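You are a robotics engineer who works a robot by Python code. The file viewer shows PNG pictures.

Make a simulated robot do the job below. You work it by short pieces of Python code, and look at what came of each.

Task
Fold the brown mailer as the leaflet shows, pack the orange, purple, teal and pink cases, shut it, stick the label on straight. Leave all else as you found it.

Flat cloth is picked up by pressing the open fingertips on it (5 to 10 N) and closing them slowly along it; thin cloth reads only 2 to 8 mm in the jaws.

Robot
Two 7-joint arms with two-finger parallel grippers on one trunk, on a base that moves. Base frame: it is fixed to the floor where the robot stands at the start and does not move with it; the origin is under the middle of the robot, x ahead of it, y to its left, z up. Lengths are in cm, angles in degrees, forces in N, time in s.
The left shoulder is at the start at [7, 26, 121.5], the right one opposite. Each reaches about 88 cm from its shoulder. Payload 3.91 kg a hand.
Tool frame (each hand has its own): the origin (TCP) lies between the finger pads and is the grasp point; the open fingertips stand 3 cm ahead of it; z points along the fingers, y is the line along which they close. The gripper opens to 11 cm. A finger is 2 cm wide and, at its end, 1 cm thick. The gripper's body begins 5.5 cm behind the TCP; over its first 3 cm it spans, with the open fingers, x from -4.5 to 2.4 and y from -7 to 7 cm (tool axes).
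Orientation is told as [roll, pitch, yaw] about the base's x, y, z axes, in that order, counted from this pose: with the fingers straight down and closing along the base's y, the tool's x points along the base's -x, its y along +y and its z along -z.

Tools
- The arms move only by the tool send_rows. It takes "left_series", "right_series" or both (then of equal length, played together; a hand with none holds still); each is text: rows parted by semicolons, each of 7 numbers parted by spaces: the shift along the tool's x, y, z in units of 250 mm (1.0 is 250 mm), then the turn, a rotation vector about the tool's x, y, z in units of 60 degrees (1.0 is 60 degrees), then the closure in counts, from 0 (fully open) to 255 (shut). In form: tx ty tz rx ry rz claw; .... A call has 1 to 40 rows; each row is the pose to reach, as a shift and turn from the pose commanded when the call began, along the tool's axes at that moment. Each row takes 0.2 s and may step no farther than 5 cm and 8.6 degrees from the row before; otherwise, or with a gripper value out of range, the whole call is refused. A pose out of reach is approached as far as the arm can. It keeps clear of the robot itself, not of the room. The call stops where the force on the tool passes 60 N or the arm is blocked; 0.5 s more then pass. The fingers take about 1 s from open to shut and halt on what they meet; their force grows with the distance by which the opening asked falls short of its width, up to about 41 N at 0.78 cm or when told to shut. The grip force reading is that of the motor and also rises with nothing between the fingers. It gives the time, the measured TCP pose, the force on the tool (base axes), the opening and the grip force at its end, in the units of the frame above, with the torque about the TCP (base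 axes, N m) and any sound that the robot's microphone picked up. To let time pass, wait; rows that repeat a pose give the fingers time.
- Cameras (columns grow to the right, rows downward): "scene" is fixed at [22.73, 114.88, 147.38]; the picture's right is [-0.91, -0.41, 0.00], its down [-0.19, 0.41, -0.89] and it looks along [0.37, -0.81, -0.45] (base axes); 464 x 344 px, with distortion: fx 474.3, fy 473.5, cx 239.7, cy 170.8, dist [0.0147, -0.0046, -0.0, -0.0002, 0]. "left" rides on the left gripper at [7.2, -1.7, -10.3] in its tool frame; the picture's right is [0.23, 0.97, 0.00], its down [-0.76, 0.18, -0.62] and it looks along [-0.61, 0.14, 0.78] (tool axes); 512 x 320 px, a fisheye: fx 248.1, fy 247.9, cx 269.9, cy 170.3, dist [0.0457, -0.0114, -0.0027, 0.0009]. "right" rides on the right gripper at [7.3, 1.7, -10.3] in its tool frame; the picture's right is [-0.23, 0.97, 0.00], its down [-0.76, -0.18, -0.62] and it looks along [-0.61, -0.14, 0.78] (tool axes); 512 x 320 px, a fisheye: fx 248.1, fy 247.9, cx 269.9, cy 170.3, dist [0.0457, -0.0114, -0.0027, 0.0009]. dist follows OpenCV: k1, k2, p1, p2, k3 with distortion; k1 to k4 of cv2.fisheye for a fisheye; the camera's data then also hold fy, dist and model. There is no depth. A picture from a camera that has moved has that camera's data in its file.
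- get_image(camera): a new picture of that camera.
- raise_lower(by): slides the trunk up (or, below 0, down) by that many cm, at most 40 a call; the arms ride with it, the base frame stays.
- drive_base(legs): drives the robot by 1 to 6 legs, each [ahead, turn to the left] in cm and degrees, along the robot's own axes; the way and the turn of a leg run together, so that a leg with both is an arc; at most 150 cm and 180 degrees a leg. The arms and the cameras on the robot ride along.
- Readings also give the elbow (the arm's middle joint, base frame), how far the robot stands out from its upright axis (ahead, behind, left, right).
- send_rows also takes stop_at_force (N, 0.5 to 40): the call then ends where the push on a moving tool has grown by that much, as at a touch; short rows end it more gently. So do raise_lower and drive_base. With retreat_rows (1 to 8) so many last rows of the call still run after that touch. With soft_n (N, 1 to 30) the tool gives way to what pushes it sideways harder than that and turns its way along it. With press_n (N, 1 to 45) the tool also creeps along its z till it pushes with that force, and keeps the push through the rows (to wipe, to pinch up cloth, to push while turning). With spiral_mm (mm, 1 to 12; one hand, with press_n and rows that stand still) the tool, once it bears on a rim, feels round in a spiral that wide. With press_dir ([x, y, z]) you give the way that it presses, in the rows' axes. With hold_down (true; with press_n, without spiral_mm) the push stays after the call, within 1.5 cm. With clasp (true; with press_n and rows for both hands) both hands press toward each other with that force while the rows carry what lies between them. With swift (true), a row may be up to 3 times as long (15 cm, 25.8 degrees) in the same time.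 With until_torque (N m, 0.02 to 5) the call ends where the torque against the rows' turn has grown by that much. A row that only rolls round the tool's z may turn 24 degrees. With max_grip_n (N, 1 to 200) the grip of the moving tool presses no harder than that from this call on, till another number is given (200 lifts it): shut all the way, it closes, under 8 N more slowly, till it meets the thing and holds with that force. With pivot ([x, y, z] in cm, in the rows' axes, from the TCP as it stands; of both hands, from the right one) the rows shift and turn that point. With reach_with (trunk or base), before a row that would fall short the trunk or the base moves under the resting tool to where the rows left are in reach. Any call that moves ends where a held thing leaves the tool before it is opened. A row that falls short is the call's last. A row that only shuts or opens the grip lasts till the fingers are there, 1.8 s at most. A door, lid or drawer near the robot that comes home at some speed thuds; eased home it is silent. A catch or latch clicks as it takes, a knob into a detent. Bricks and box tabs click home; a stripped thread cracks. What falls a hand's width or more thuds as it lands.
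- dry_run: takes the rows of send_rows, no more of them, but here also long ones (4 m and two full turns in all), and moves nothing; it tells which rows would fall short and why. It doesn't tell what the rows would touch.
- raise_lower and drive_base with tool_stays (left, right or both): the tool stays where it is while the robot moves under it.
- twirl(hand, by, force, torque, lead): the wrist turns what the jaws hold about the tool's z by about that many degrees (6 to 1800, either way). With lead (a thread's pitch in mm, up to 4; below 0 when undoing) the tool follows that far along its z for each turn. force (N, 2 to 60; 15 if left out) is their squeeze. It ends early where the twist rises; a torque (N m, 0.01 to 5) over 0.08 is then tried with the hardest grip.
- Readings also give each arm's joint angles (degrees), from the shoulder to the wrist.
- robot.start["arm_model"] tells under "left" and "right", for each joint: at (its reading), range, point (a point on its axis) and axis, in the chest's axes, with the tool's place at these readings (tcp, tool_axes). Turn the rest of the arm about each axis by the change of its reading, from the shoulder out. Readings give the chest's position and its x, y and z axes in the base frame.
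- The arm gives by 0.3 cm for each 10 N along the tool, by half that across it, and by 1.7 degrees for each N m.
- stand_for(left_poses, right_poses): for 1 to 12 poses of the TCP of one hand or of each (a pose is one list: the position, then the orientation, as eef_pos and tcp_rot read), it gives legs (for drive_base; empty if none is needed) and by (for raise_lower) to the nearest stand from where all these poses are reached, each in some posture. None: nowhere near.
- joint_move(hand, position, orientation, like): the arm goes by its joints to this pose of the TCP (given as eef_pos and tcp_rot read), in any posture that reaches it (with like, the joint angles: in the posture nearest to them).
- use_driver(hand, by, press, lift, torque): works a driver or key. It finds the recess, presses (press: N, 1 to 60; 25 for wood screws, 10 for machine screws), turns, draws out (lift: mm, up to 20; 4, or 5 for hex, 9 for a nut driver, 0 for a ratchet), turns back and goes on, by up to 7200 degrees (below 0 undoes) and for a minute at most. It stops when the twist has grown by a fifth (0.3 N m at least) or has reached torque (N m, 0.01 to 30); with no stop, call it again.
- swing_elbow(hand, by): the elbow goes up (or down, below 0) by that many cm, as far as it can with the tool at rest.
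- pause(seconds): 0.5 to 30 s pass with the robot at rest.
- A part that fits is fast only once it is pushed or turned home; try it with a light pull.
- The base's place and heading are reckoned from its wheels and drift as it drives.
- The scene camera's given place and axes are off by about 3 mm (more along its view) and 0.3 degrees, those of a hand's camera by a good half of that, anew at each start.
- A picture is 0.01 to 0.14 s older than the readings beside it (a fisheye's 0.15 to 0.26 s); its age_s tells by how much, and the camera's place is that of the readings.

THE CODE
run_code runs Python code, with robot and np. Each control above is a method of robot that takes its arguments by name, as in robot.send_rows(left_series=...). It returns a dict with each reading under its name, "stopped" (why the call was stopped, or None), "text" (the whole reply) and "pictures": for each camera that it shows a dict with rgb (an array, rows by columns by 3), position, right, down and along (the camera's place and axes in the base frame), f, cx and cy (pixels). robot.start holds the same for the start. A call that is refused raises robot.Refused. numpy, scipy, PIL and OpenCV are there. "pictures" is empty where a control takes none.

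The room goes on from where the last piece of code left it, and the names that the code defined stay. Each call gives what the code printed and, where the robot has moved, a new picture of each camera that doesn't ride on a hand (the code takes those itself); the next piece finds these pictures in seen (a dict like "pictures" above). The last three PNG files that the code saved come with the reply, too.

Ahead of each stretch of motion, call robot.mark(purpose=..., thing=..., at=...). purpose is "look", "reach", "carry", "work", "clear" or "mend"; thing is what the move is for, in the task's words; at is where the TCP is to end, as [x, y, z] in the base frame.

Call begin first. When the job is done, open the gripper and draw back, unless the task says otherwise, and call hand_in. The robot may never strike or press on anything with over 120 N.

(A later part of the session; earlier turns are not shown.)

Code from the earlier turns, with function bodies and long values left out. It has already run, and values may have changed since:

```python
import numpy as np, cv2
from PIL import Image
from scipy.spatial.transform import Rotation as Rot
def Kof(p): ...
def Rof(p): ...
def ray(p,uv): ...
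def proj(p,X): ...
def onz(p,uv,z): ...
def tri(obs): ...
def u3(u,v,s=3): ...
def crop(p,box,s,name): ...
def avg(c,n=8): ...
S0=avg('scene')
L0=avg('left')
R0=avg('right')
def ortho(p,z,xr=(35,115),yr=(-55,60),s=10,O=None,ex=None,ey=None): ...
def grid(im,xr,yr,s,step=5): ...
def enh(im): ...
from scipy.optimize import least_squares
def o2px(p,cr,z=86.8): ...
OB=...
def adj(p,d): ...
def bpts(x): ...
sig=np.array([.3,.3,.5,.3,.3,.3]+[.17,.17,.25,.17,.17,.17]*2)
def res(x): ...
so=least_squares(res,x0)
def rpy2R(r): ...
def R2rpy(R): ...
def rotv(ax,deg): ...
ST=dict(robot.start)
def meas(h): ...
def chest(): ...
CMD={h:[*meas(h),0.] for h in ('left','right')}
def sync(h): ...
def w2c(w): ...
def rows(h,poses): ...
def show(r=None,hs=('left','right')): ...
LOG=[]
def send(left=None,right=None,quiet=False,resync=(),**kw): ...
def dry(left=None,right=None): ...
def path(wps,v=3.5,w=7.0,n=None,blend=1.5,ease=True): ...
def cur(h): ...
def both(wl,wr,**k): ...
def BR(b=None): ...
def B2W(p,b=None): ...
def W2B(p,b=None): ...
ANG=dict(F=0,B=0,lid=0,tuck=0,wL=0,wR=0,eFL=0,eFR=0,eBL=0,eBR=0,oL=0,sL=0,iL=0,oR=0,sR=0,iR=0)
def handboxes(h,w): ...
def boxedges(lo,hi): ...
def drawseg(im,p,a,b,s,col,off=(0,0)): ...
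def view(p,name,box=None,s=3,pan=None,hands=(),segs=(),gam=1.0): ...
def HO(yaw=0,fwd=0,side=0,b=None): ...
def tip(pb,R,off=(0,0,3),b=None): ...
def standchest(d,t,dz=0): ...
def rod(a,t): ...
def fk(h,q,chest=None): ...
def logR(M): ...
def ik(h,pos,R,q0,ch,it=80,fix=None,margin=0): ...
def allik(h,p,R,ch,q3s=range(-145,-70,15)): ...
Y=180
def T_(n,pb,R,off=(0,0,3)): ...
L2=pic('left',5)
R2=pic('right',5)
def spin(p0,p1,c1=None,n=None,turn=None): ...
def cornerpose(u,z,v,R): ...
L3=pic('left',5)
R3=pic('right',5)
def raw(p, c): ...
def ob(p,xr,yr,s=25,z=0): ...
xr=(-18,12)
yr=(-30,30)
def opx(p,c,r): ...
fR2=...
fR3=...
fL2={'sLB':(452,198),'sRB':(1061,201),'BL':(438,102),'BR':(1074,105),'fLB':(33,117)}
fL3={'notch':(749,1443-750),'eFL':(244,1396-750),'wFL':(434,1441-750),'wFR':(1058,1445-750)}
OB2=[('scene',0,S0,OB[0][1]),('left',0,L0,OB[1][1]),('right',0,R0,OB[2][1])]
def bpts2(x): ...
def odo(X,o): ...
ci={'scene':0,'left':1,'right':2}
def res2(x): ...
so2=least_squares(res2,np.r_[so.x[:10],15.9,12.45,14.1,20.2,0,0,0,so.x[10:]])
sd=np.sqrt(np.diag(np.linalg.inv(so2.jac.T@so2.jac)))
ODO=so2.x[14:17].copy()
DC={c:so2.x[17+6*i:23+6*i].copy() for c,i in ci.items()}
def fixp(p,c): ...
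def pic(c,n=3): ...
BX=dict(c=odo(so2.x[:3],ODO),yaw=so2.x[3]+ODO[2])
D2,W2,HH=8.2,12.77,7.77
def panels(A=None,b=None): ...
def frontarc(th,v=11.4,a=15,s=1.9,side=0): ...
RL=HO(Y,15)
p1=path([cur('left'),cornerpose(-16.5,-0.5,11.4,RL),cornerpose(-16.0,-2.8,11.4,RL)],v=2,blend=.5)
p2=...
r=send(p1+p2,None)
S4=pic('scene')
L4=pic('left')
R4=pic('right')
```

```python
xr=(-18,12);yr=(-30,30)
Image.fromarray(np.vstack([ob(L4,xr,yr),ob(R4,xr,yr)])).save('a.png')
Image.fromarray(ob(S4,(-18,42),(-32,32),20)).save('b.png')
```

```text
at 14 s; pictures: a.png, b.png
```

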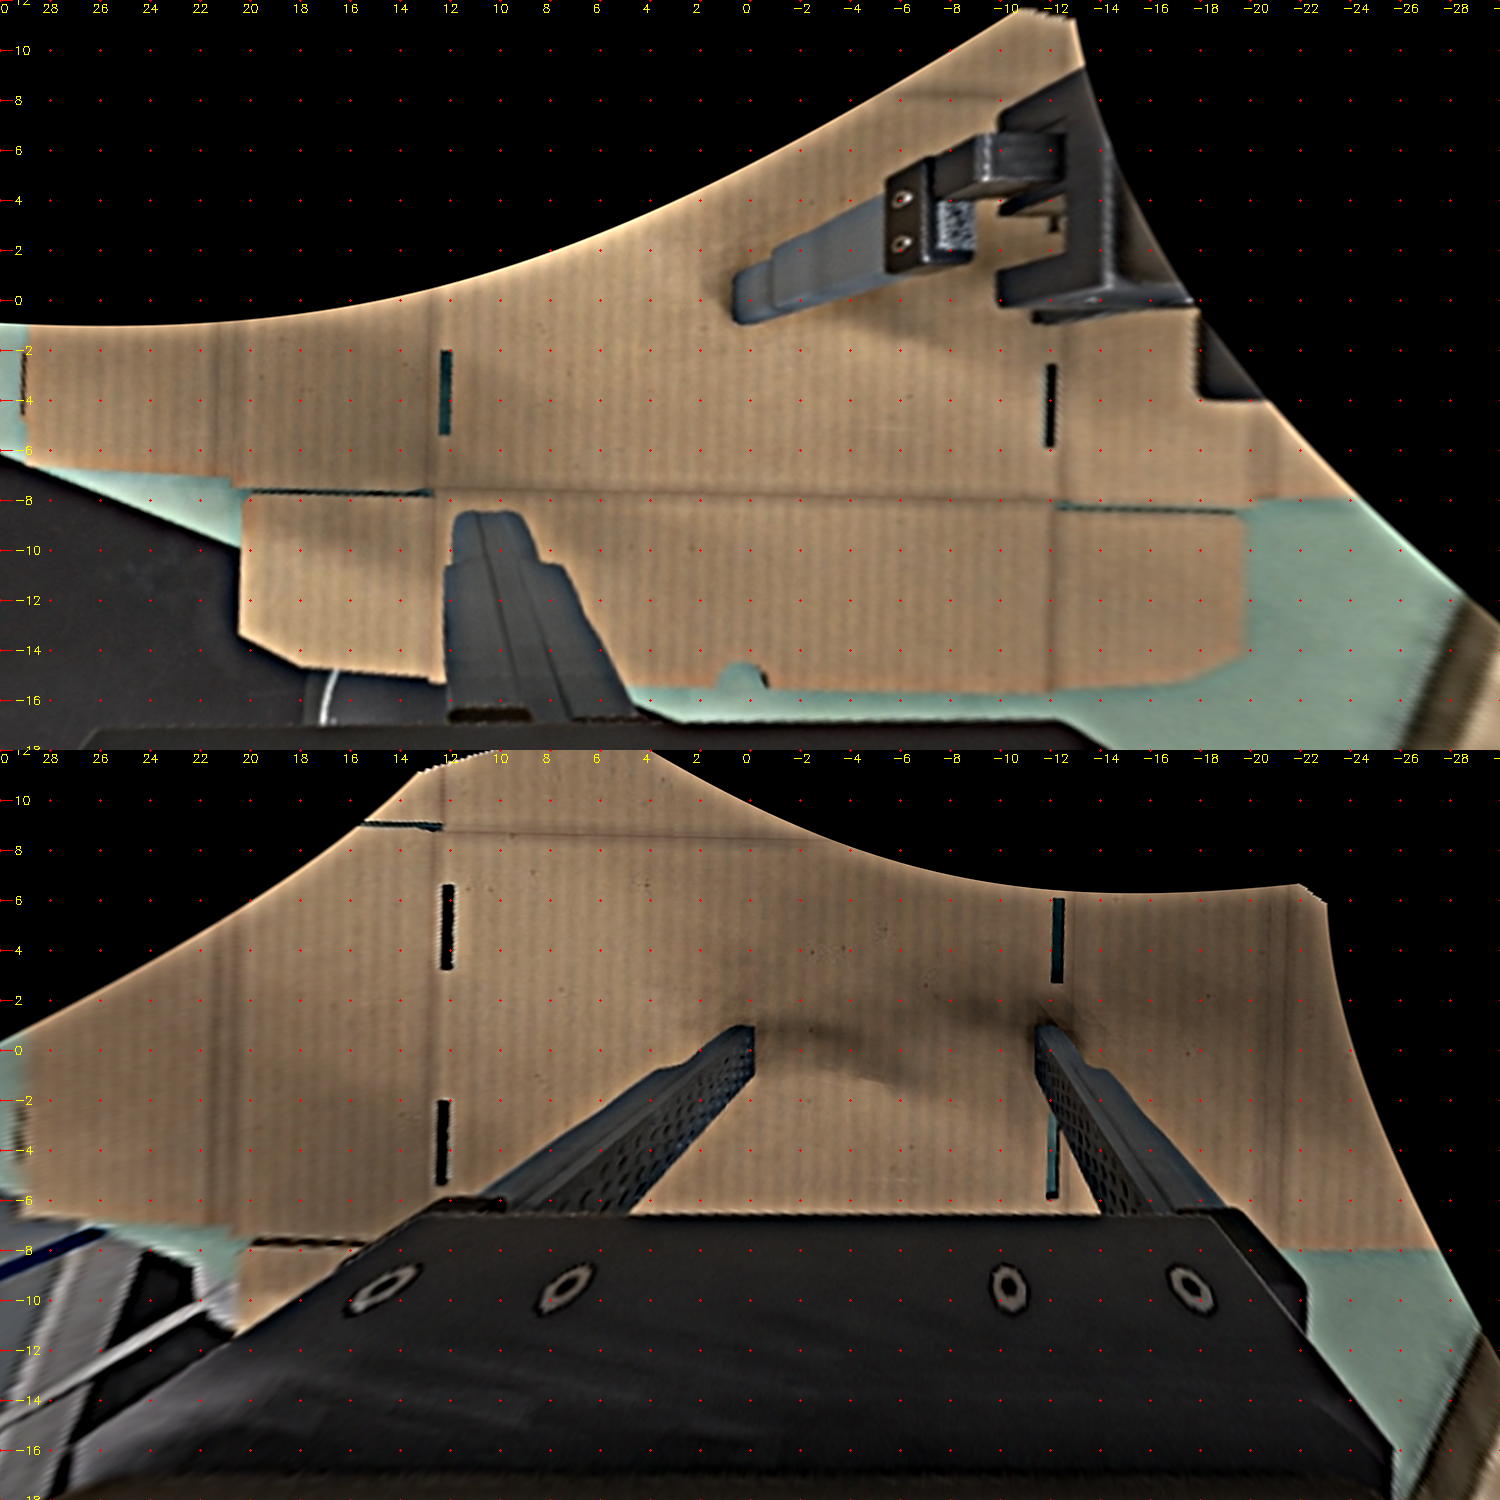

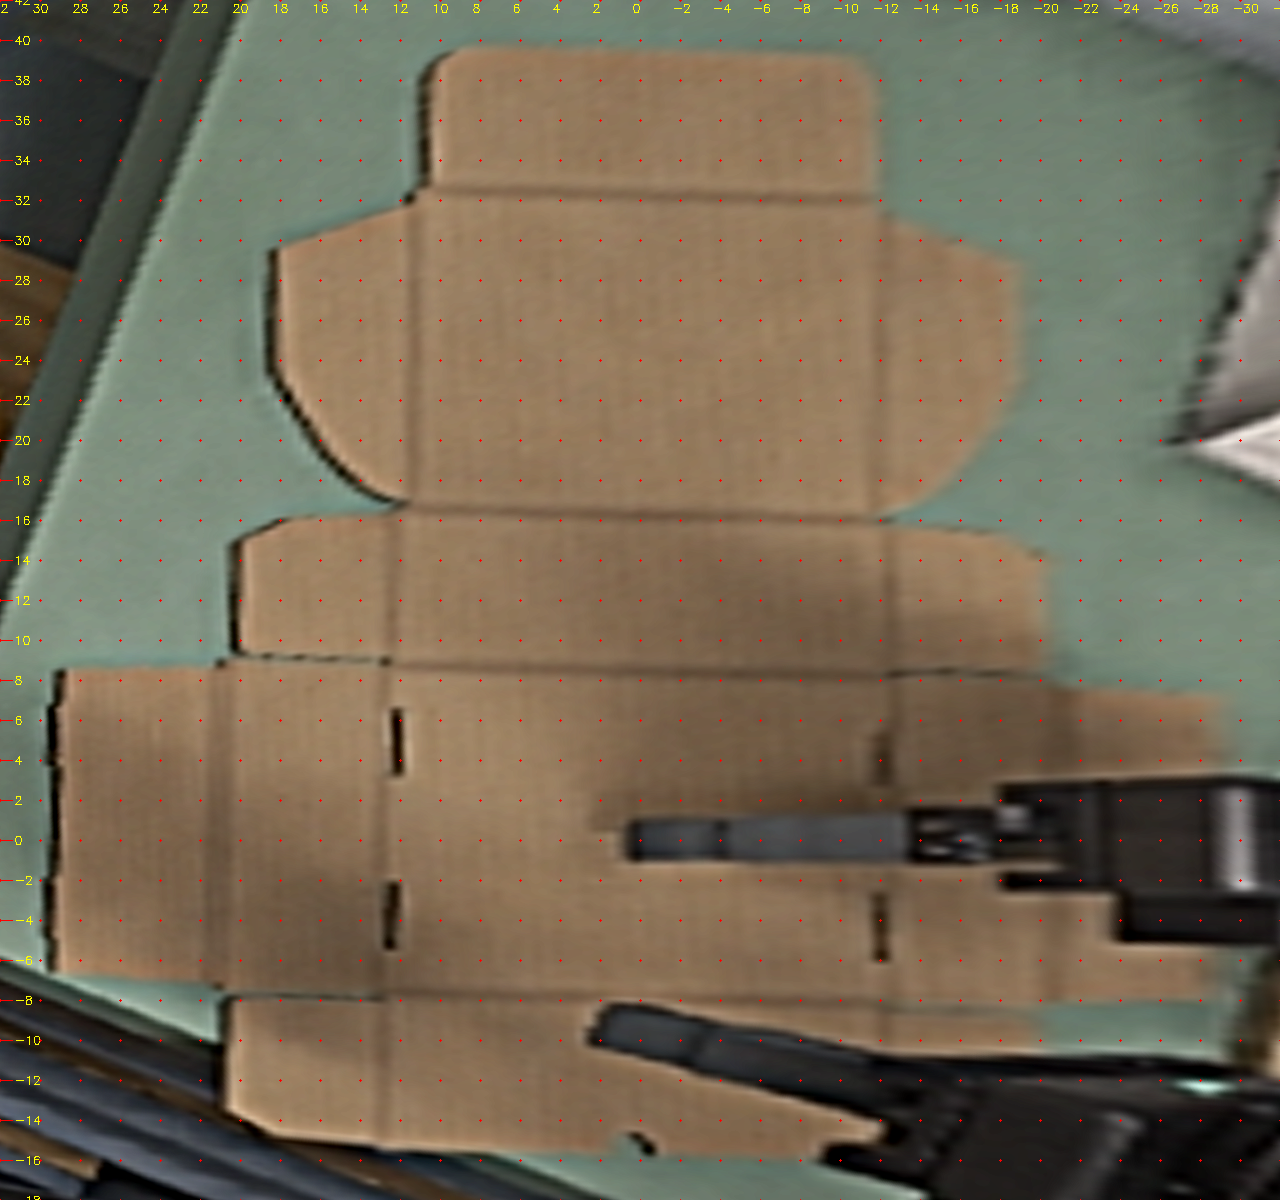

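```python
print(p2[-1][0])
BX=dict(c=B2W([.34,-.02,0]),yaw=BX['yaw']-1.25); print(BX)
def padpose(u,z,v,R,w=11.,sgn=-1): return (tip((u,v,z),R,(0,sgn*(w/2+.2),3)),R,w2c(w))
def frontarc(th,v=11.4,a=30,s=2.4,w=11.):
    t=np.radians(th); d=np.array([-np.cos(t),np.sin(t)]); n=np.array([-np.sin(t),-np.cos(t)]); H=np.array([-D2,0]); aa=np.radians(a)
    if th<=90-a: C=H+HH*d+.2*n-s*np.array([-np.sin(aa),np.cos(aa)])
    else: C=H+(HH-s)*d+.2*n
    return padpose(C[0],C[1],v,HO(270,a),w)
RL=HO(270,30)
print('table edge in box frame',[W2B([45.85,y,86]) for y in (19,21,23)])
p1=path([cur('left'),padpose(-17.8,1.5,11.4,RL),padpose(-15.0,-2.9,11.4,RL)],v=2.5,w=7.5,blend=.8)
for p,R,c in p1: print(W2B(p+R@[0,-(11*(1-c/255))/2-.2,3]),W2B(p+R@[0,(11*(1-c/255))/2+.2,3]),round(c))
p2=[frontarc(t) for t in np.arange(0,31,5)]
dry(p1+p2+[frontarc(t) for t in (60,90,120)]);
```

```text
[50.42 22.37 94.65]
{'c': array([63.39, 15.17, 86.29]), 'yaw': np.float64(20.02651170321638)}
table edge in box frame [array([-15.17,   9.61,  -0.29]), array([-14.49,  11.48,  -0.29]), array([-13.8 ,  13.36,  -0.29])]
[-9.16 11.65  5.39] [-9.09 10.77  5.42] 244
[-9.62 12.04  5.24] [-9.27 10.32  5.37] 223
[-10.17  12.41   5.04] [-9.35  9.91  5.38] 203
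[-10.79  12.73   4.81] [-9.35  9.57  5.43] 182
[-11.5   12.98   4.53] [-9.27  9.31  5.53] 162
[-12.26  13.15   4.22] [-9.12  9.14  5.67] 142
[-13.06  13.23   3.87] [-8.93  9.09  5.84] 121
[-13.9  13.2   3.5] [-8.71  9.16  6.04] 101
[-14.75  13.06   3.1 ] [-8.48  9.35  6.27] 80
[-15.58  12.81   2.69] [-8.27  9.68  6.51] 60
[-16.39  12.44   2.28] [-8.09 10.15  6.75] 39
[-17.15  11.95   1.87] [-7.97 10.74  6.99] 19
[-17.55  11.46   1.17] [-7.67 11.32  6.85] 0
[-16.42  11.4   -0.67] [-6.54 11.4   5.03] 0
[-15.45  11.4   -2.19] [-5.58 11.4   3.51] 0
[-15.   11.4  -2.9] [-5.13 11.4   2.8 ] 0
every row is in reach
at 14 s; pictures: scene
```

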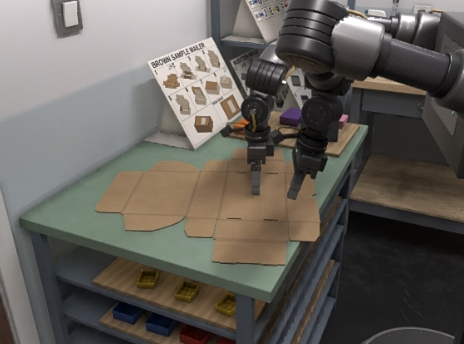

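```python
L3f=fixp(raw(L3,'left'),'left') if False else None
for p,uv in ((L4,(87,92)),(L4,(300,223)),(L4,(470,327))):
    X=onz(p,u3(*uv),86.05); print(X,W2B(X))
DCold=so.x[16:22]
q=dict(L3); Rm=Rot.from_rotvec(np.radians(DCold[3:6])).as_matrix().T@Rof(L3); q['position']=L3['position']-Rm.T@DCold[:3]; q['right'],q['down'],q['along']=Rm; L3f=fixp(q,'left')
for uv in ((1042,351),(1150,434),(1350,648)):
    X=onz(L3f,u3(*uv),86.05); print(X,W2B(X))
```

```text
[46.42 48.06 86.05] [-4.69 36.71 -0.24]
[46.38 36.97 86.05] [-8.52 26.31 -0.24]
[46.34 30.53 86.05] [-10.76  20.27  -0.24]
[45.78 14.79 86.05] [-16.68   5.67  -0.24]
[45.92 10.84 86.05] [-17.9    1.92  -0.24]
[45.29 -2.13 86.05] [-22.93 -10.06  -0.24]
at 14 s; pictures: none, as the robot has not moved
```

```python
p1=path([cur('left'),padpose(-18.0,1.5,11.8,RL),padpose(-15.3,-2.4,11.8,RL)],v=2.5,w=7.5,blend=.8)
p2=[frontarc(t,11.8,30,s) for t,s in zip(np.arange(0,36,5),[1.7,1.75,1.8,1.9,2.05,2.2,2.35,2.5])]
robot.mark(purpose='mend',thing='brown mailer, front wall',at=list(np.round(p2[-1][0],1)))
r=send(p1+p2,None); show(None,['right'])
S5=pic('scene'); L5=pic('left')
view(S5,'a.png',(150,100,400,290),5,panels(dict(F=35))); view(L5,'b.png',None,3,panels(dict(F=35)));
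```

```text
t 19.2 stopped: None
left pos [49.68, 22.77, 93.87] rot [29.7, 0.4, -70.2] F [-7.3, 1.0, -2.1] T [0.03, 0.2, -0.15] w 11.0 g 2.9 q [110.9, -4.0, -126.4, 131.3, -69.3, -28.1, 136.2]
t 19.2 stopped: None
right pos [65.25, 9.9, 89.3] rot [0.0, 0.4, -159.2] F [2.9, 1.9, 15.1] T [-0.01, -0.02, -0.35] w 10.99 g 0.0 q [100.2, 3.1, -122.9, 83.1, -58.8, 13.6, -14.1]
at 19 s; pictures: scene, a.png, b.png
```

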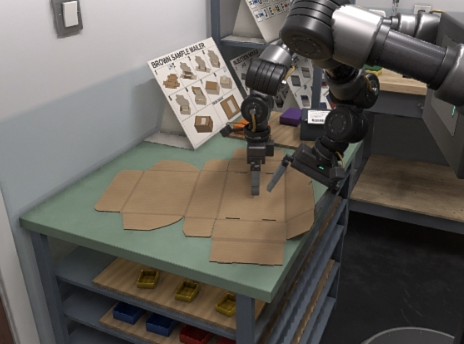

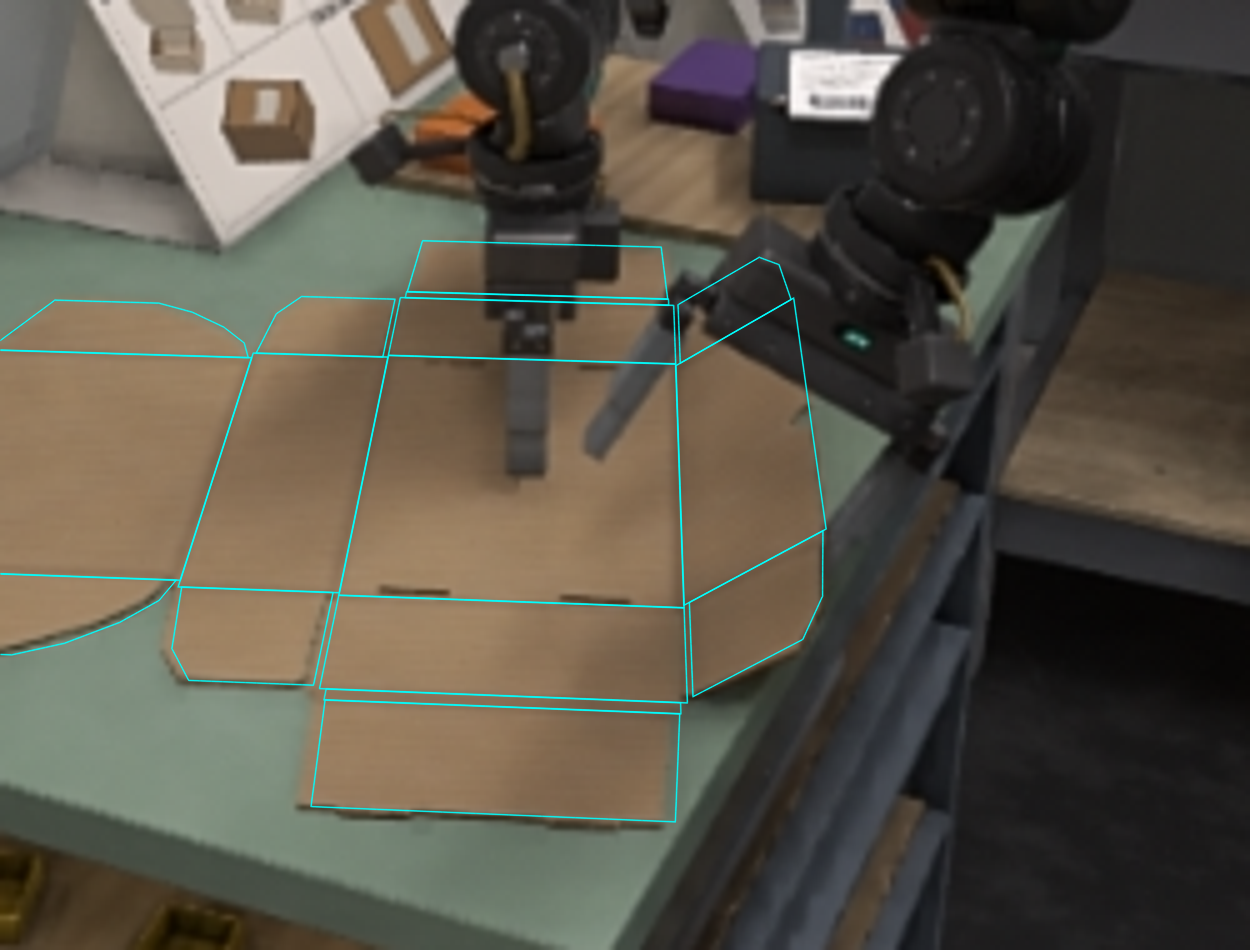

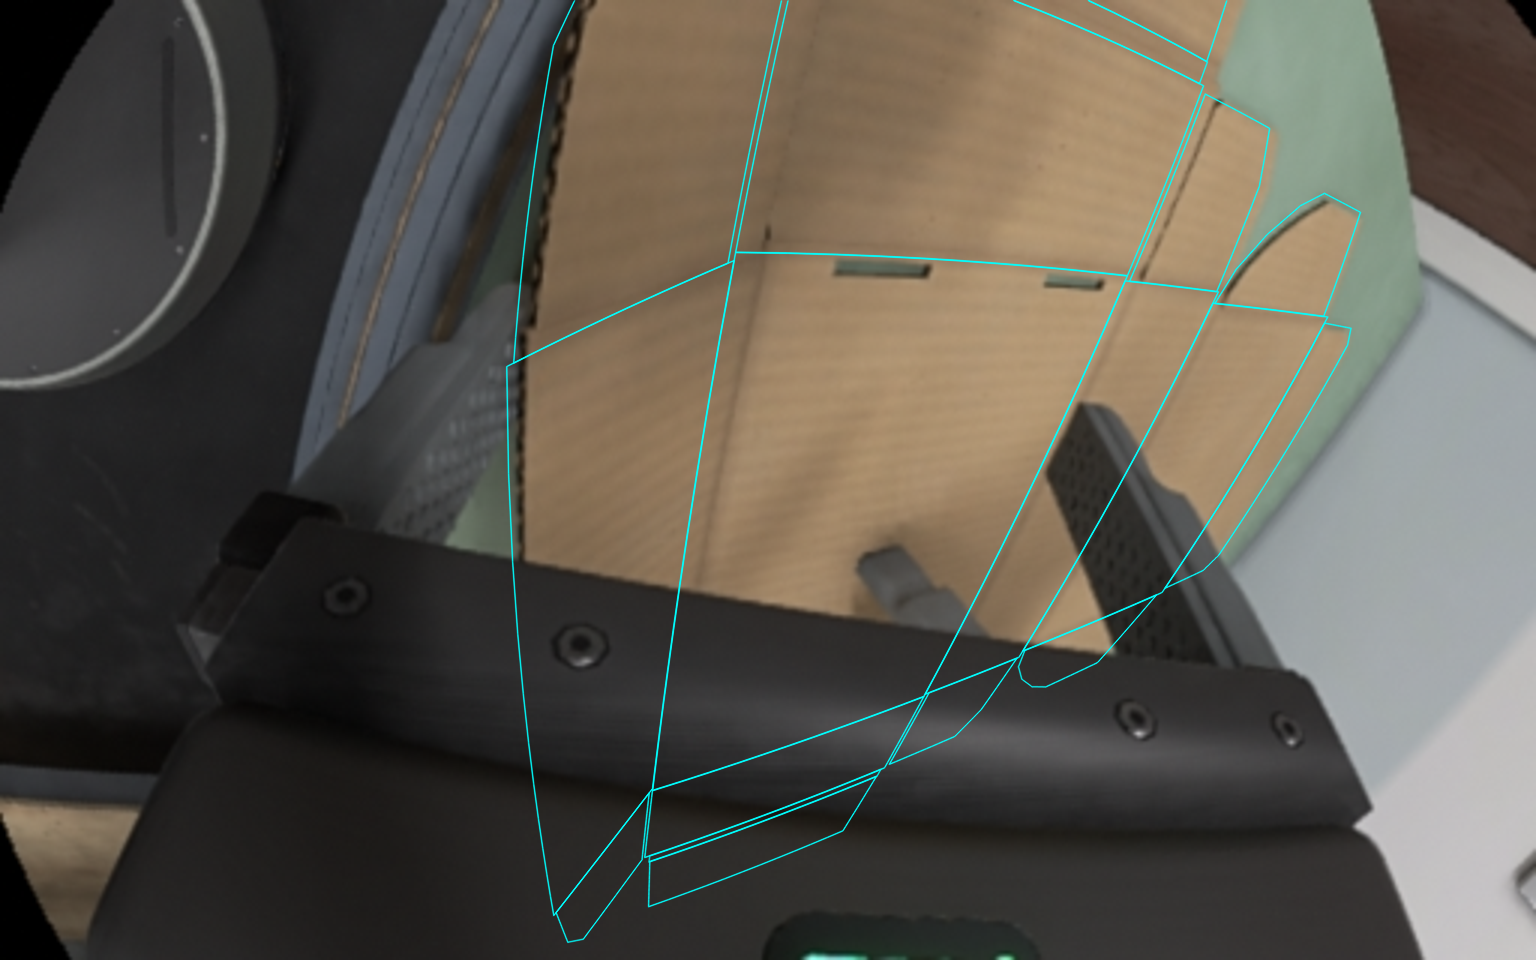

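```python
def feat(name,A,b):
    loc={'sLB':(4.35,12.25),'sLF':(-4.35,12.25),'sRB':(4.35,-12.25),'sRF':(-4.35,-12.25),'BL':(D2,W2),'FL':(-D2,W2),'BR':(D2,-W2),'FR':(-D2,-W2)}
    if name in loc: return B2W([*loc[name],0],b)
    n,i=name.split(':'); return panels(A,b)[n][int(i)]
def fitbox(obs,free=(),A0=None,pose=True,s=3,z=False):
    A0=dict(A0 or {})
    def un(x):
        b=dict(c=BX['c']+[x[0],x[1],x[3] if z else 0],yaw=BX['yaw']+x[2]) if pose else BX
        return b,{**A0,**dict(zip(free,x[4:]))}
    def rs(x):
        b,A=un(x); return np.r_[np.concatenate([proj(p,feat(n,A,b))-uv for p,n,uv in obs]),x[:4]*.02]
    s_=least_squares(rs,np.r_[0,0,0,0,[A0.get(k,ANG[k]) for k in free]]); b,A=un(s_.x)
    print('shift',W2B(b['c']),'dyaw',round(b['yaw']-BX['yaw'],2),{k:round(A[k],1) for k in free},'res',s_.fun[:-4].round(1))
    return b,A
def uz(u,v,box,s): return (box[0]+(u+.5)/s-.5,box[1]+(v+.5)/s-.5)
bb=(150,100)
b,A=fitbox([(L5,'sLF',u3(882,270)),(L5,'sLB',u3(1074,284)),(L5,'F:2',u3(530,332)),(S5,'sLB',uz(414,591,bb,5)),(S5,'sLF',uz(595,599,bb,5)),(S5,'sRF',uz(610,367,bb,5)),(S5,'iL:2',uz(297,804,bb,5)),(S5,'iL:3',uz(662,821,bb,5)),(S5,'eFL:3',uz(802,652,bb,5))],['F'],dict(F=33))
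```

```text
shift [0.53 0.1  0.  ] dyaw -1.03 {'F': np.float64(30.3)} res [-0.5 -1.  -0.4 -0.4 -1.8 -0.3 -2.   0.1 -1.8  0.2 -1.7 -0.  -2.3  0.1 -2.6  0.6  1.5 -8.6]
at 19 s; pictures: none, as the robot has not moved
```

```python
oL=[(L5,'sLF',u3(882,270)),(L5,'sLB',u3(1074,284)),(L5,'F:2',u3(530,332))]
oS=[(S5,'sLB',uz(414,591,bb,5)),(S5,'sLF',uz(595,599,bb,5)),(S5,'sRF',uz(610,367,bb,5)),(S5,'iL:2',uz(297,804,bb,5)),(S5,'iL:3',uz(662,821,bb,5))]
fitbox(oL,['F'],dict(F=33)); fitbox(oS)
R5=pic('right')
view(S5,'a.png',(215,110,345,215),9,None,['left','right'],gam=.7)
Image.fromarray(np.vstack([ob(L5,xr,yr),ob(R5,xr,yr)])).save('b.png')
print(LOG[-1][-420:])
```

```text
shift [0.6  0.03 0.  ] dyaw -1.15 {'F': np.float64(30.3)} res [ 0.2 -0.3 -0.1  0.2 -0.1  0.1]
shift [ 0.09 -0.01  0.  ] dyaw -0.94 {} res [-0.  -0.1  0.2 -0.  -0.1 -0.2  0.1 -0.1 -0.2  0.3]
0.0
right_joint angles: [100.2, 3.1, -122.9, 83.1, -58.8, 13.6, -14.1]
right_elbow: [59.88, -11.02, 126.79]
left joints allow a turn about the tool's z of: [300.0, -30.0]
trunk travel left (down, up): [-72.5, 21.5]
robot x, y, heading: [10.23, 1.78, 16.1]
stands out: [65.5, 28.4, 32.5, 33.2]
chest position: [9.95, 1.49, 121.56]
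chest axes: [[0.9618, 0.2737, 0.0015], [-0.2737, 0.9618, -0.0007], [-0.0017, 0.0003, 1.0]]
at 19 s; pictures: a.png, b.png
```

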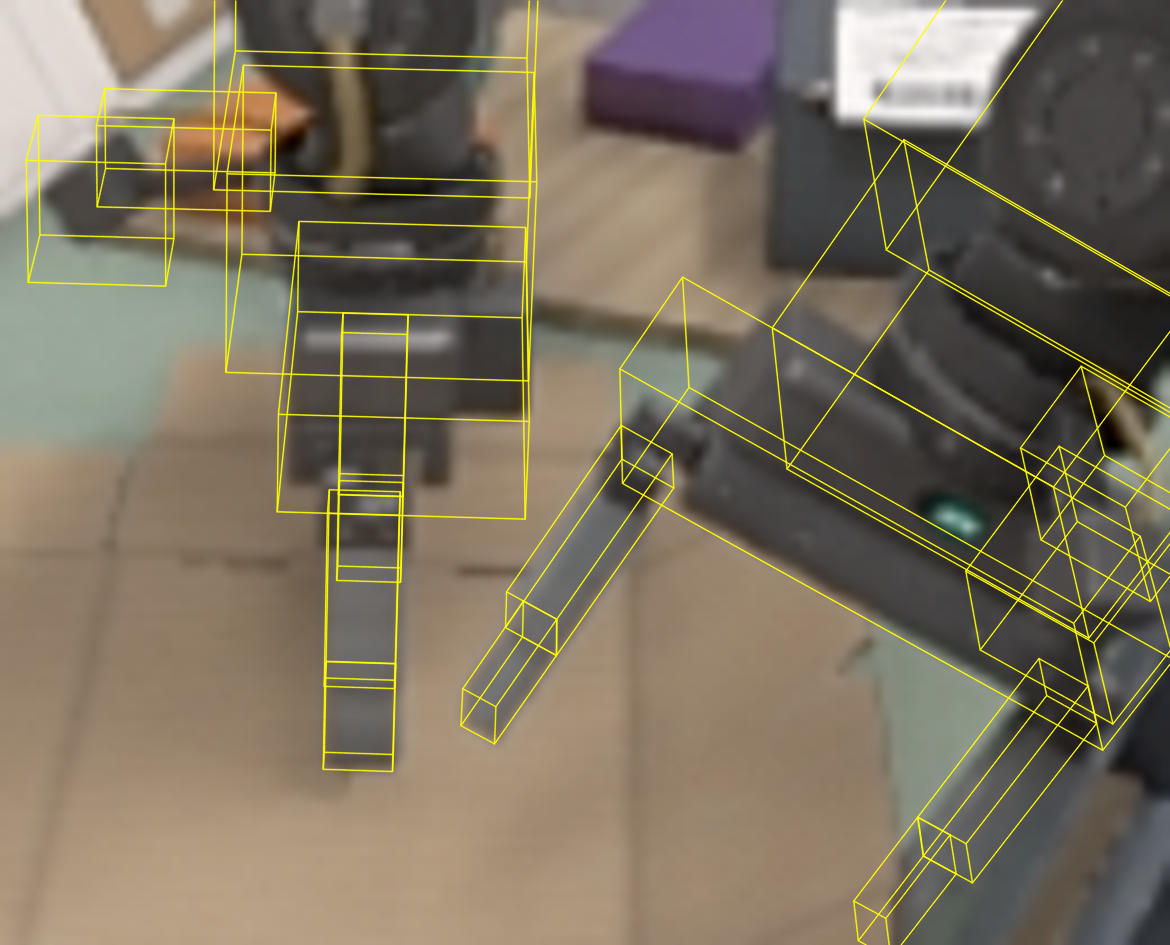

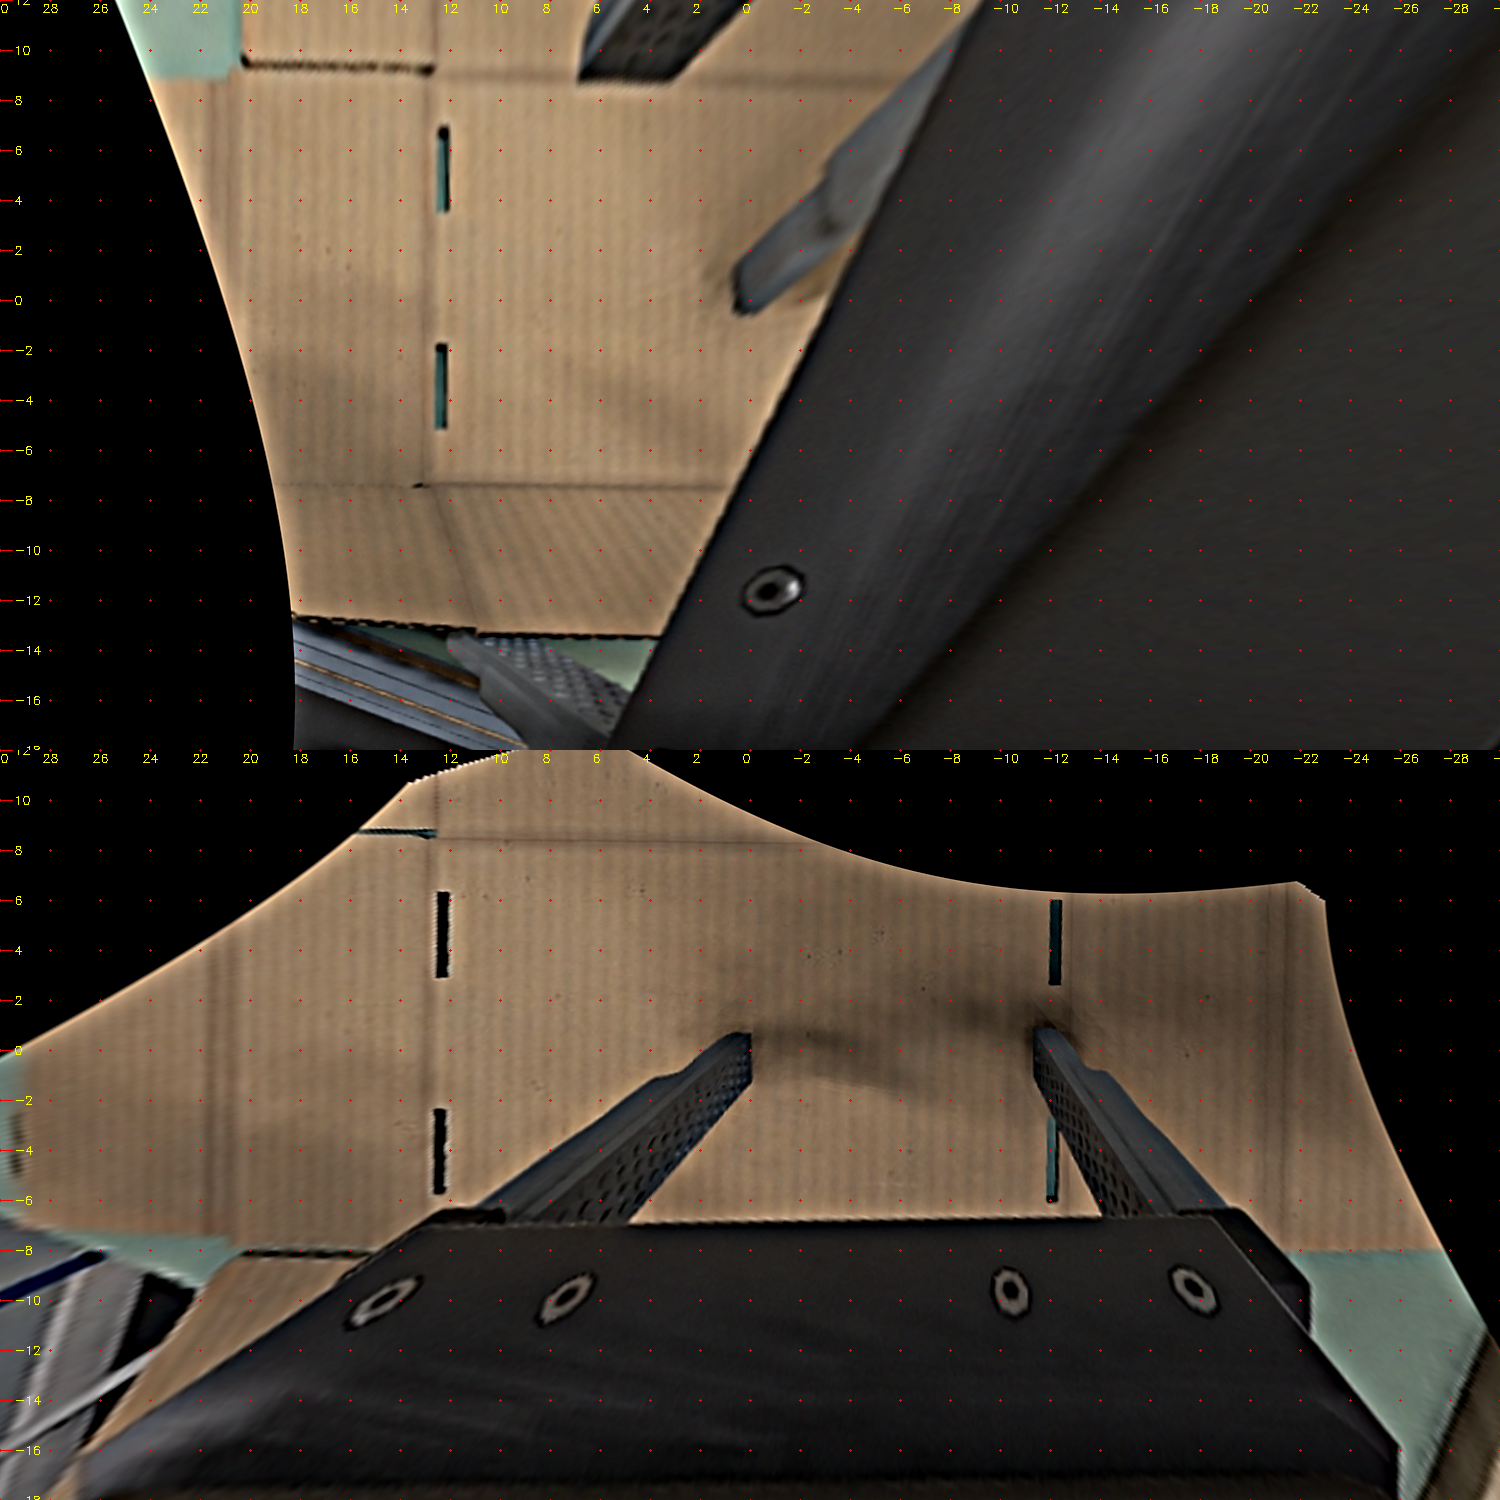

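```python
def rawc(p,c):
    q=dict(p)
    if c=='scene': 
        q=dict(S0); q['rgb']=p['rgb']; return q
    return raw(p,c)
BX4=dict(c=odo(so2.x[:3],ODO),yaw=so2.x[3]+ODO[2])
def opx(p,c,r,b): return proj(p,B2W([12-r/25,30-c/25,0],b))
V=[(c,dr,0,p,o) for c,dr,p,o in OB2]
V+=[('left',1,1,rawc(L4,'left'),{k:opx(L4,*v,BX4) for k,v in {'sLF':(445.5,393),'sRF':(1050.5,405),'FL':(429,489),'eFL':(238,634),'fLF':(26,465)}.items()}),
    ('right',1,1,rawc(R4,'right'),{k:opx(R4,*v,BX4) for k,v in {'sLB':(448,177),'sLF':(443.5,393),'sRB':(1058,190),'sRF':(1053,406)}.items()}),
    ('left',1,2,rawc(L5,'left'),{k:opx(L5,*v,BX) for k,v in {'sLB':(443,169),'sLF':(441,386),'FL':(429,484),'BL':(431,75)}.items()}),
    ('right',1,2,rawc(R5,'right'),{k:opx(R5,*v,BX) for k,v in {'sLB':(442.5,185),'sLF':(439.5,401),'sRB':(1055.5,192),'sRF':(1052.5,409.5)}.items()}),
    ('scene',0,2,rawc(S5,'scene'),{'sLB':oS[0][2],'sLF':oS[1][2],'sRF':oS[2][2],'fLB':oS[3][2],'fLF':oS[4][2]})]
# own fingertips (pad corners) in the start pictures
FT={'left':(L0,np.array(robot.start['left_eef_pos']),rpy2R(robot.start['left_tcp_rot']),[((1,-1),u3(543,291)),((-1,-1),u3(540,375)),((1,1),u3(1078,404)),((-1,1),u3(1046,472))]),
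    'right':(R0,np.array(robot.start['right_eef_pos']),rpy2R(robot.start['right_tcp_rot']),[((1,-1),u3(541,404)),((-1,-1),u3(575,476)),((1,1),u3(1079,293)),((-1,1),u3(1082,376))])}
def res3(x):
    o=x[14:17]; r=[]; fx,fy,fz=x[41:44]
    for c,dr,k_,p,obs in V:
        xx=x[:14].copy()
        if k_: xx[[0,1,3]]+=x[32+3*k_:35+3*k_]
        B=bpts2(xx); q=adj(p,x[17+6*ci[c]:23+6*ci[c]])
        for k,uv in obs.items(): r+=list((proj(q,odo(B[k],o) if dr else B[k])-uv)/(0.4 if c=='scene' else 0.8))
    for c,(p,P_,RR,obs) in FT.items():
        q=adj(p,x[17+6*ci[c]:23+6*ci[c]])
        for (a,b_),uv in obs: r+=list((proj(q,P_+RR@[a*fx,b_*fy,fz])-uv)/0.4)
    return np.r_[r,x[17:35]/sig,o/[.3,.3,.3],(x[2]-86.3)/.08,(fz-3)/.1]
so3=least_squares(res3,np.r_[so2.x,0,0,-1.2,0,0,-2,1,5.7,3])
print(so3.x[:17]); print(so3.x[17:35].reshape(3,6)); print(so3.x[35:]); 
i=0
for c,dr,k_,p,obs in V:
    n=2*len(obs); f=so3.fun[i:i+n].reshape(-1,2)*(0.4 if c=='scene' else .8); print(c,k_,f.mean(0),f.std(0)); i+=n
print(so3.fun[i:i+16]*.4)
```

```text
[63.2  15.41 86.46 21.51  8.16 12.75  4.32 12.2   7.53 28.93 15.93 12.67 14.14 20.34 -0.22  0.01 -0.35]
[[-0.09  0.29 -0.38  0.13 -0.21 -0.22]
 [-0.04  0.1  -0.14  0.41 -0.04 -0.03]
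 [ 0.05  0.2   0.11 -0.06 -0.12  0.09]]
[ 0.31  0.15 -1.18  0.44  0.29 -2.12  0.95  5.64  2.86]
scene 0 [ 0.1  -0.07] [0.2  0.22]
left 0 [ 0.21 -0.08] [0.33 0.26]
right 0 [-0.61 -0.14] [0.23 0.24]
right 0 [0.65 0.  ] [0.64 0.19]
right 0 [0.04 0.12] [0.48 0.63]
left 0 [-0.19  0.59] [0.39 0.24]
left 0 [0.55 0.24] [0.41 0.19]
left 1 [-0.13  0.2 ] [0.34 0.24]
right 1 [-0.12  0.03] [0.51 0.28]
left 2 [-1.27  0.18] [0.39 0.57]
right 2 [-0.42 -0.41] [0.23 0.41]
scene 2 [-0.23  0.17] [0.15 0.13]
[-0.01 -0.1  -0.22 -0.38  0.74 -0.31 -0.06  0.19  0.1   0.5   0.14 -0.23 -0.48 -0.   -0.22  0.07]
at 19 s; pictures: none, as the robot has not moved
```

```python
x=so3.x; ODO=x[14:17].copy(); DC={c:x[17+6*i:23+6*i].copy() for c,i in ci.items()}
BX=dict(c=odo(x[:3]+[x[38],x[39],0],ODO),yaw=x[3]+x[40]+ODO[2]); BX['c'][2]=86.44; print(BX)
D2,W2,HH=8.17,12.75,7.77
TZ=2.87
def padpose(u,z,v,R,w=11.,sgn=-1): return (tip((u,v,z),R,(0,sgn*(w/2+.12),TZ)),R,w2c(w))
P_,RR=meas('left'); print('outer pad tip now',W2B(P_+RR@[0,-5.62,TZ]), 'model',W2B(frontarc(30,11.8,30,2.5)[0]+RL@[0,-5.62,TZ]))
def wallpinch(th,v=11.8,r=3.2,c=255.):
    t=np.radians(th); R=HO(270,90-th); return (tip((-D2-r*np.cos(t),v,-.1+r*np.sin(t)),R,(0,0,TZ)),R,c)
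pa=[frontarc(t,11.8,30,s,w) for t,s,w in zip(np.linspace(36,59,8),np.linspace(2.9,4.5,8),[10,8.5,7,5.5,4,2.6,1.5,0.7])]
pb=[wallpinch(60)]*2+[wallpinch(t) for t in np.r_[63,np.linspace(68,113,9),116.5,118]]
for p,R,c in [cur('left')]+pa+pb[:1]: print(W2B(p+R@[0,-(11*(1-c/255))/2-.12,TZ]),round(c))
dry(pa+pb);
```

```text
{'c': array([63.51, 15.39, 86.44]), 'yaw': np.float64(19.04399676267937)}
outer pad tip now [-14.13  11.48   2.15] model [-13.75  11.74   1.55]
[-13.81  11.4    2.13] 0
[-13.12  11.8    1.89] 23
[-12.75  11.8    2.06] 58
[-12.35  11.8    2.2 ] 93
[-11.93  11.8    2.33] 128
[-11.5   11.8    2.44] 162
[-11.04  11.8    2.54] 195
[-10.58  11.8    2.61] 220
[-10.09  11.8    2.66] 239
[-9.87 11.8   2.61] 255
every row is in reach
at 19 s; pictures: scene
```

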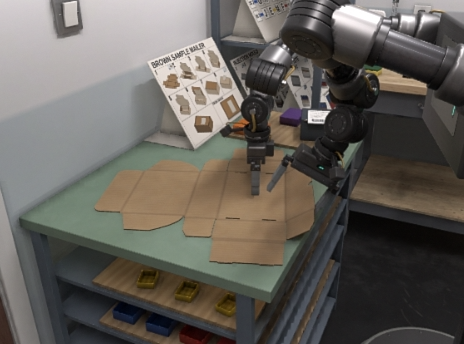

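```python
def hold(h,N,n=3,**k):
    r=robot.send_rows(**{h+'_series':'; '.join(['0 0 0 0 0 0 %.1f'%CMD[h][2]]*n)},press_n=N,hold_down=True,**k); ST.update(r); LOG.append(r['text']); sync(h); show(r,[h]); return r
robot.mark(purpose='work',thing='brown mailer, front wall',at=list(np.round(pb[-1][0],1)))
hold('right',30)
pa=[frontarc(t,11.8,30,s,w) for t,s,w in zip([35,41,47,52,56,58,59,59.5,60],[1.9,1.9,1.95,2.1,2.5,3.2,3.9,4.4,4.55],[10,8.5,7,5.5,4,2.6,1.5,0.8,0.3])]
r=send(pa+pb,None); show(None,['right'])
def hingeM(h,pt,ax,key='_ft_force'):
    P_,RR=meas(h); F=np.array(ST[h+key]); T=np.array(ST[h+'_torque']); M=T+np.cross((P_-B2W(pt))/100,F); return round(float(M@(BR()@ax)),3),(F@BR()).round(1)
print(hingeM('left',[-D2,11.8,-.1],[0,1,0]))
S6=pic('scene'); L6=pic('left')
view(S6,'a.png',(150,100,400,290),5,panels(dict(F=118))); view(L6,'b.png',None,3,panels(dict(F=118)));
```

```text
t 20.0 stopped: None
right pos [65.24, 9.9, 89.29] rot [0.0, 0.6, -159.1] F [2.9, -0.3, 30.6] T [-0.12, -0.01, -0.31] w 10.99 g 0.1 q [100.1, 3.0, -122.9, 82.8, -58.8, 13.5, -14.3]
t 25.3 stopped: None
left pos [54.77, 24.86, 92.21] rot [-26.5, 0.2, -71.0] F [8.5, -0.5, 11.6] T [0.19, -0.33, 0.02] w 0.27 g 41.5 q [102.4, 3.9, -128.0, 78.4, -62.4, 45.3, 75.6]
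t 25.3 stopped: None
right pos [65.21, 9.91, 89.29] rot [0.0, 0.5, -159.0] F [1.0, 1.1, 30.6] T [-0.24, -0.02, -0.22] w 10.98 g 0.0 q [100.1, 2.9, -122.9, 82.8, -58.8, 13.6, -14.4]
(-0.26, array([ 7.9, -3.2, 11.6]))
at 25 s; pictures: scene, a.png, b.png
```

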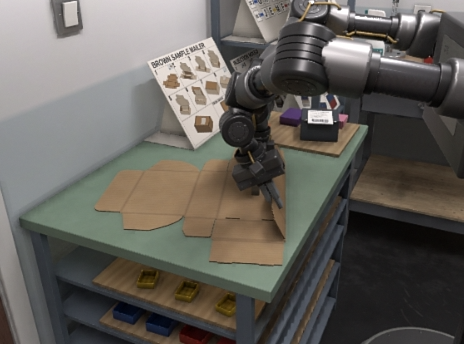

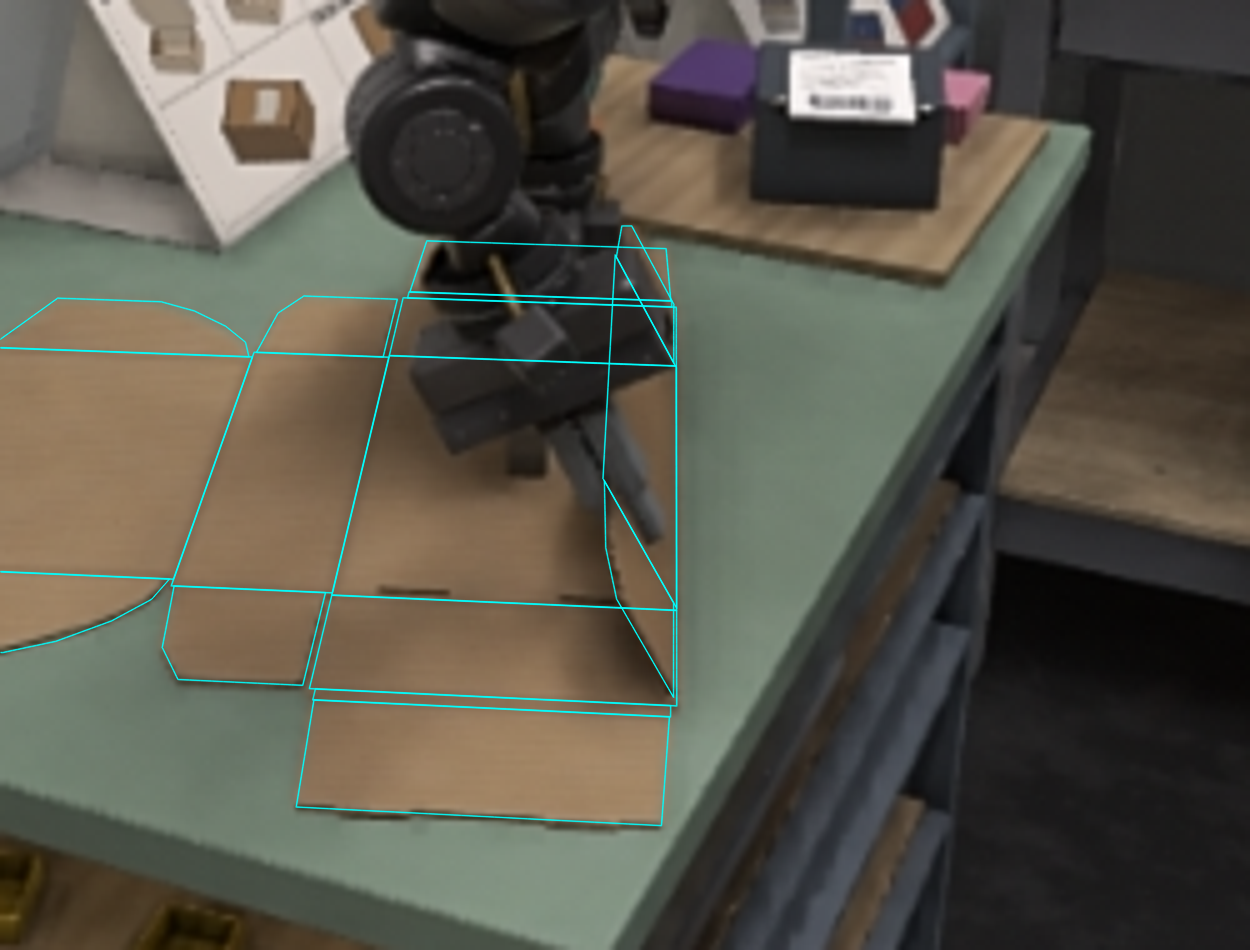

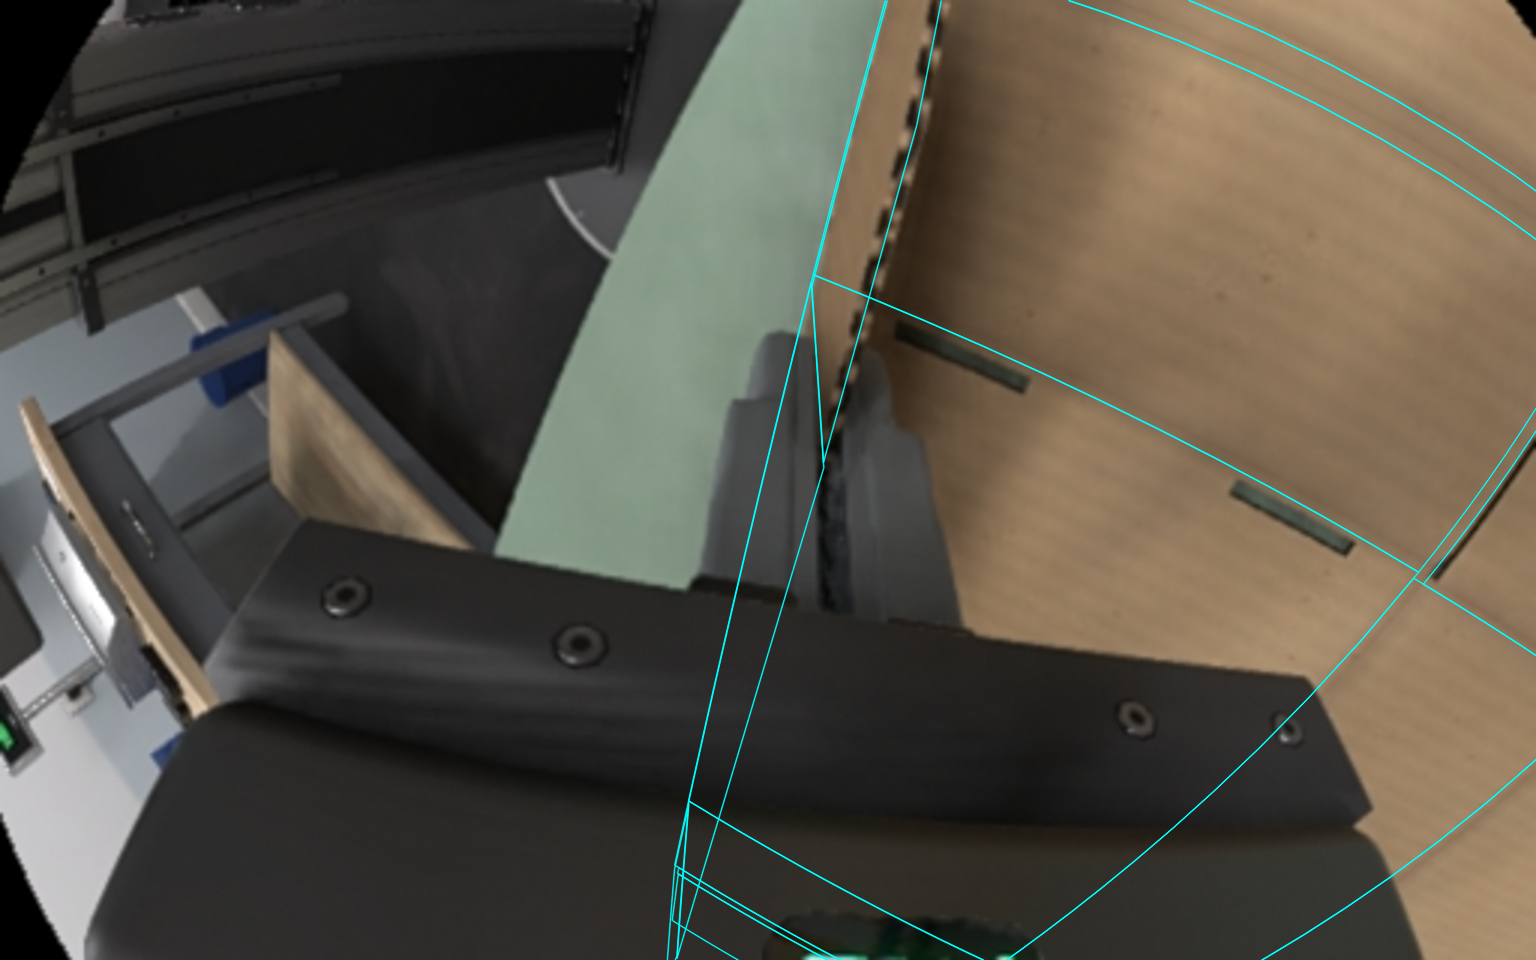

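```python
RV=HO(270,0)
tgt=(tip((-8.6,16.5,3.2),RV,(0,0,TZ)),RV,w2c(8))
mid=wallpinch(106,12.3,3.4,w2c(3.0))
p1=[(cur('left')[0],cur('left')[1],w2c(.9))]+path([(cur('left')[0],cur('left')[1],w2c(.9)),mid,tgt],v=1.5,w=5,blend=.5)
print(len(p1))
robot.mark(purpose='reach',thing='brown mailer, front left ear',at=list(np.round(tgt[0],1)))
r=send(p1,None); show(None,['right'])
S7=pic('scene'); L7=pic('left'); R7=pic('right')
view(S7,'a.png',(150,100,400,290),5,panels(dict(F=90))); view(L7,'b.png',None,3,panels(dict(F=90)));
```

```text
9
t 29.1 stopped: None
left pos [49.99, 28.17, 92.57] rot [0.1, 0.2, -70.8] F [0.3, -0.4, 0.0] T [0.0, 0.02, -0.03] w 8.01 g 0.0 q [107.0, 17.7, -121.9, 114.7, -59.5, 4.3, 96.7]
t 29.1 stopped: None
right pos [65.21, 9.91, 89.29] rot [0.0, 0.5, -158.9] F [1.9, -0.2, 30.5] T [-0.17, 0.04, -0.23] w 10.98 g 0.0 q [100.1, 2.9, -122.9, 82.8, -58.8, 13.6, -14.5]
at 29 s; pictures: scene, a.png, b.png
```

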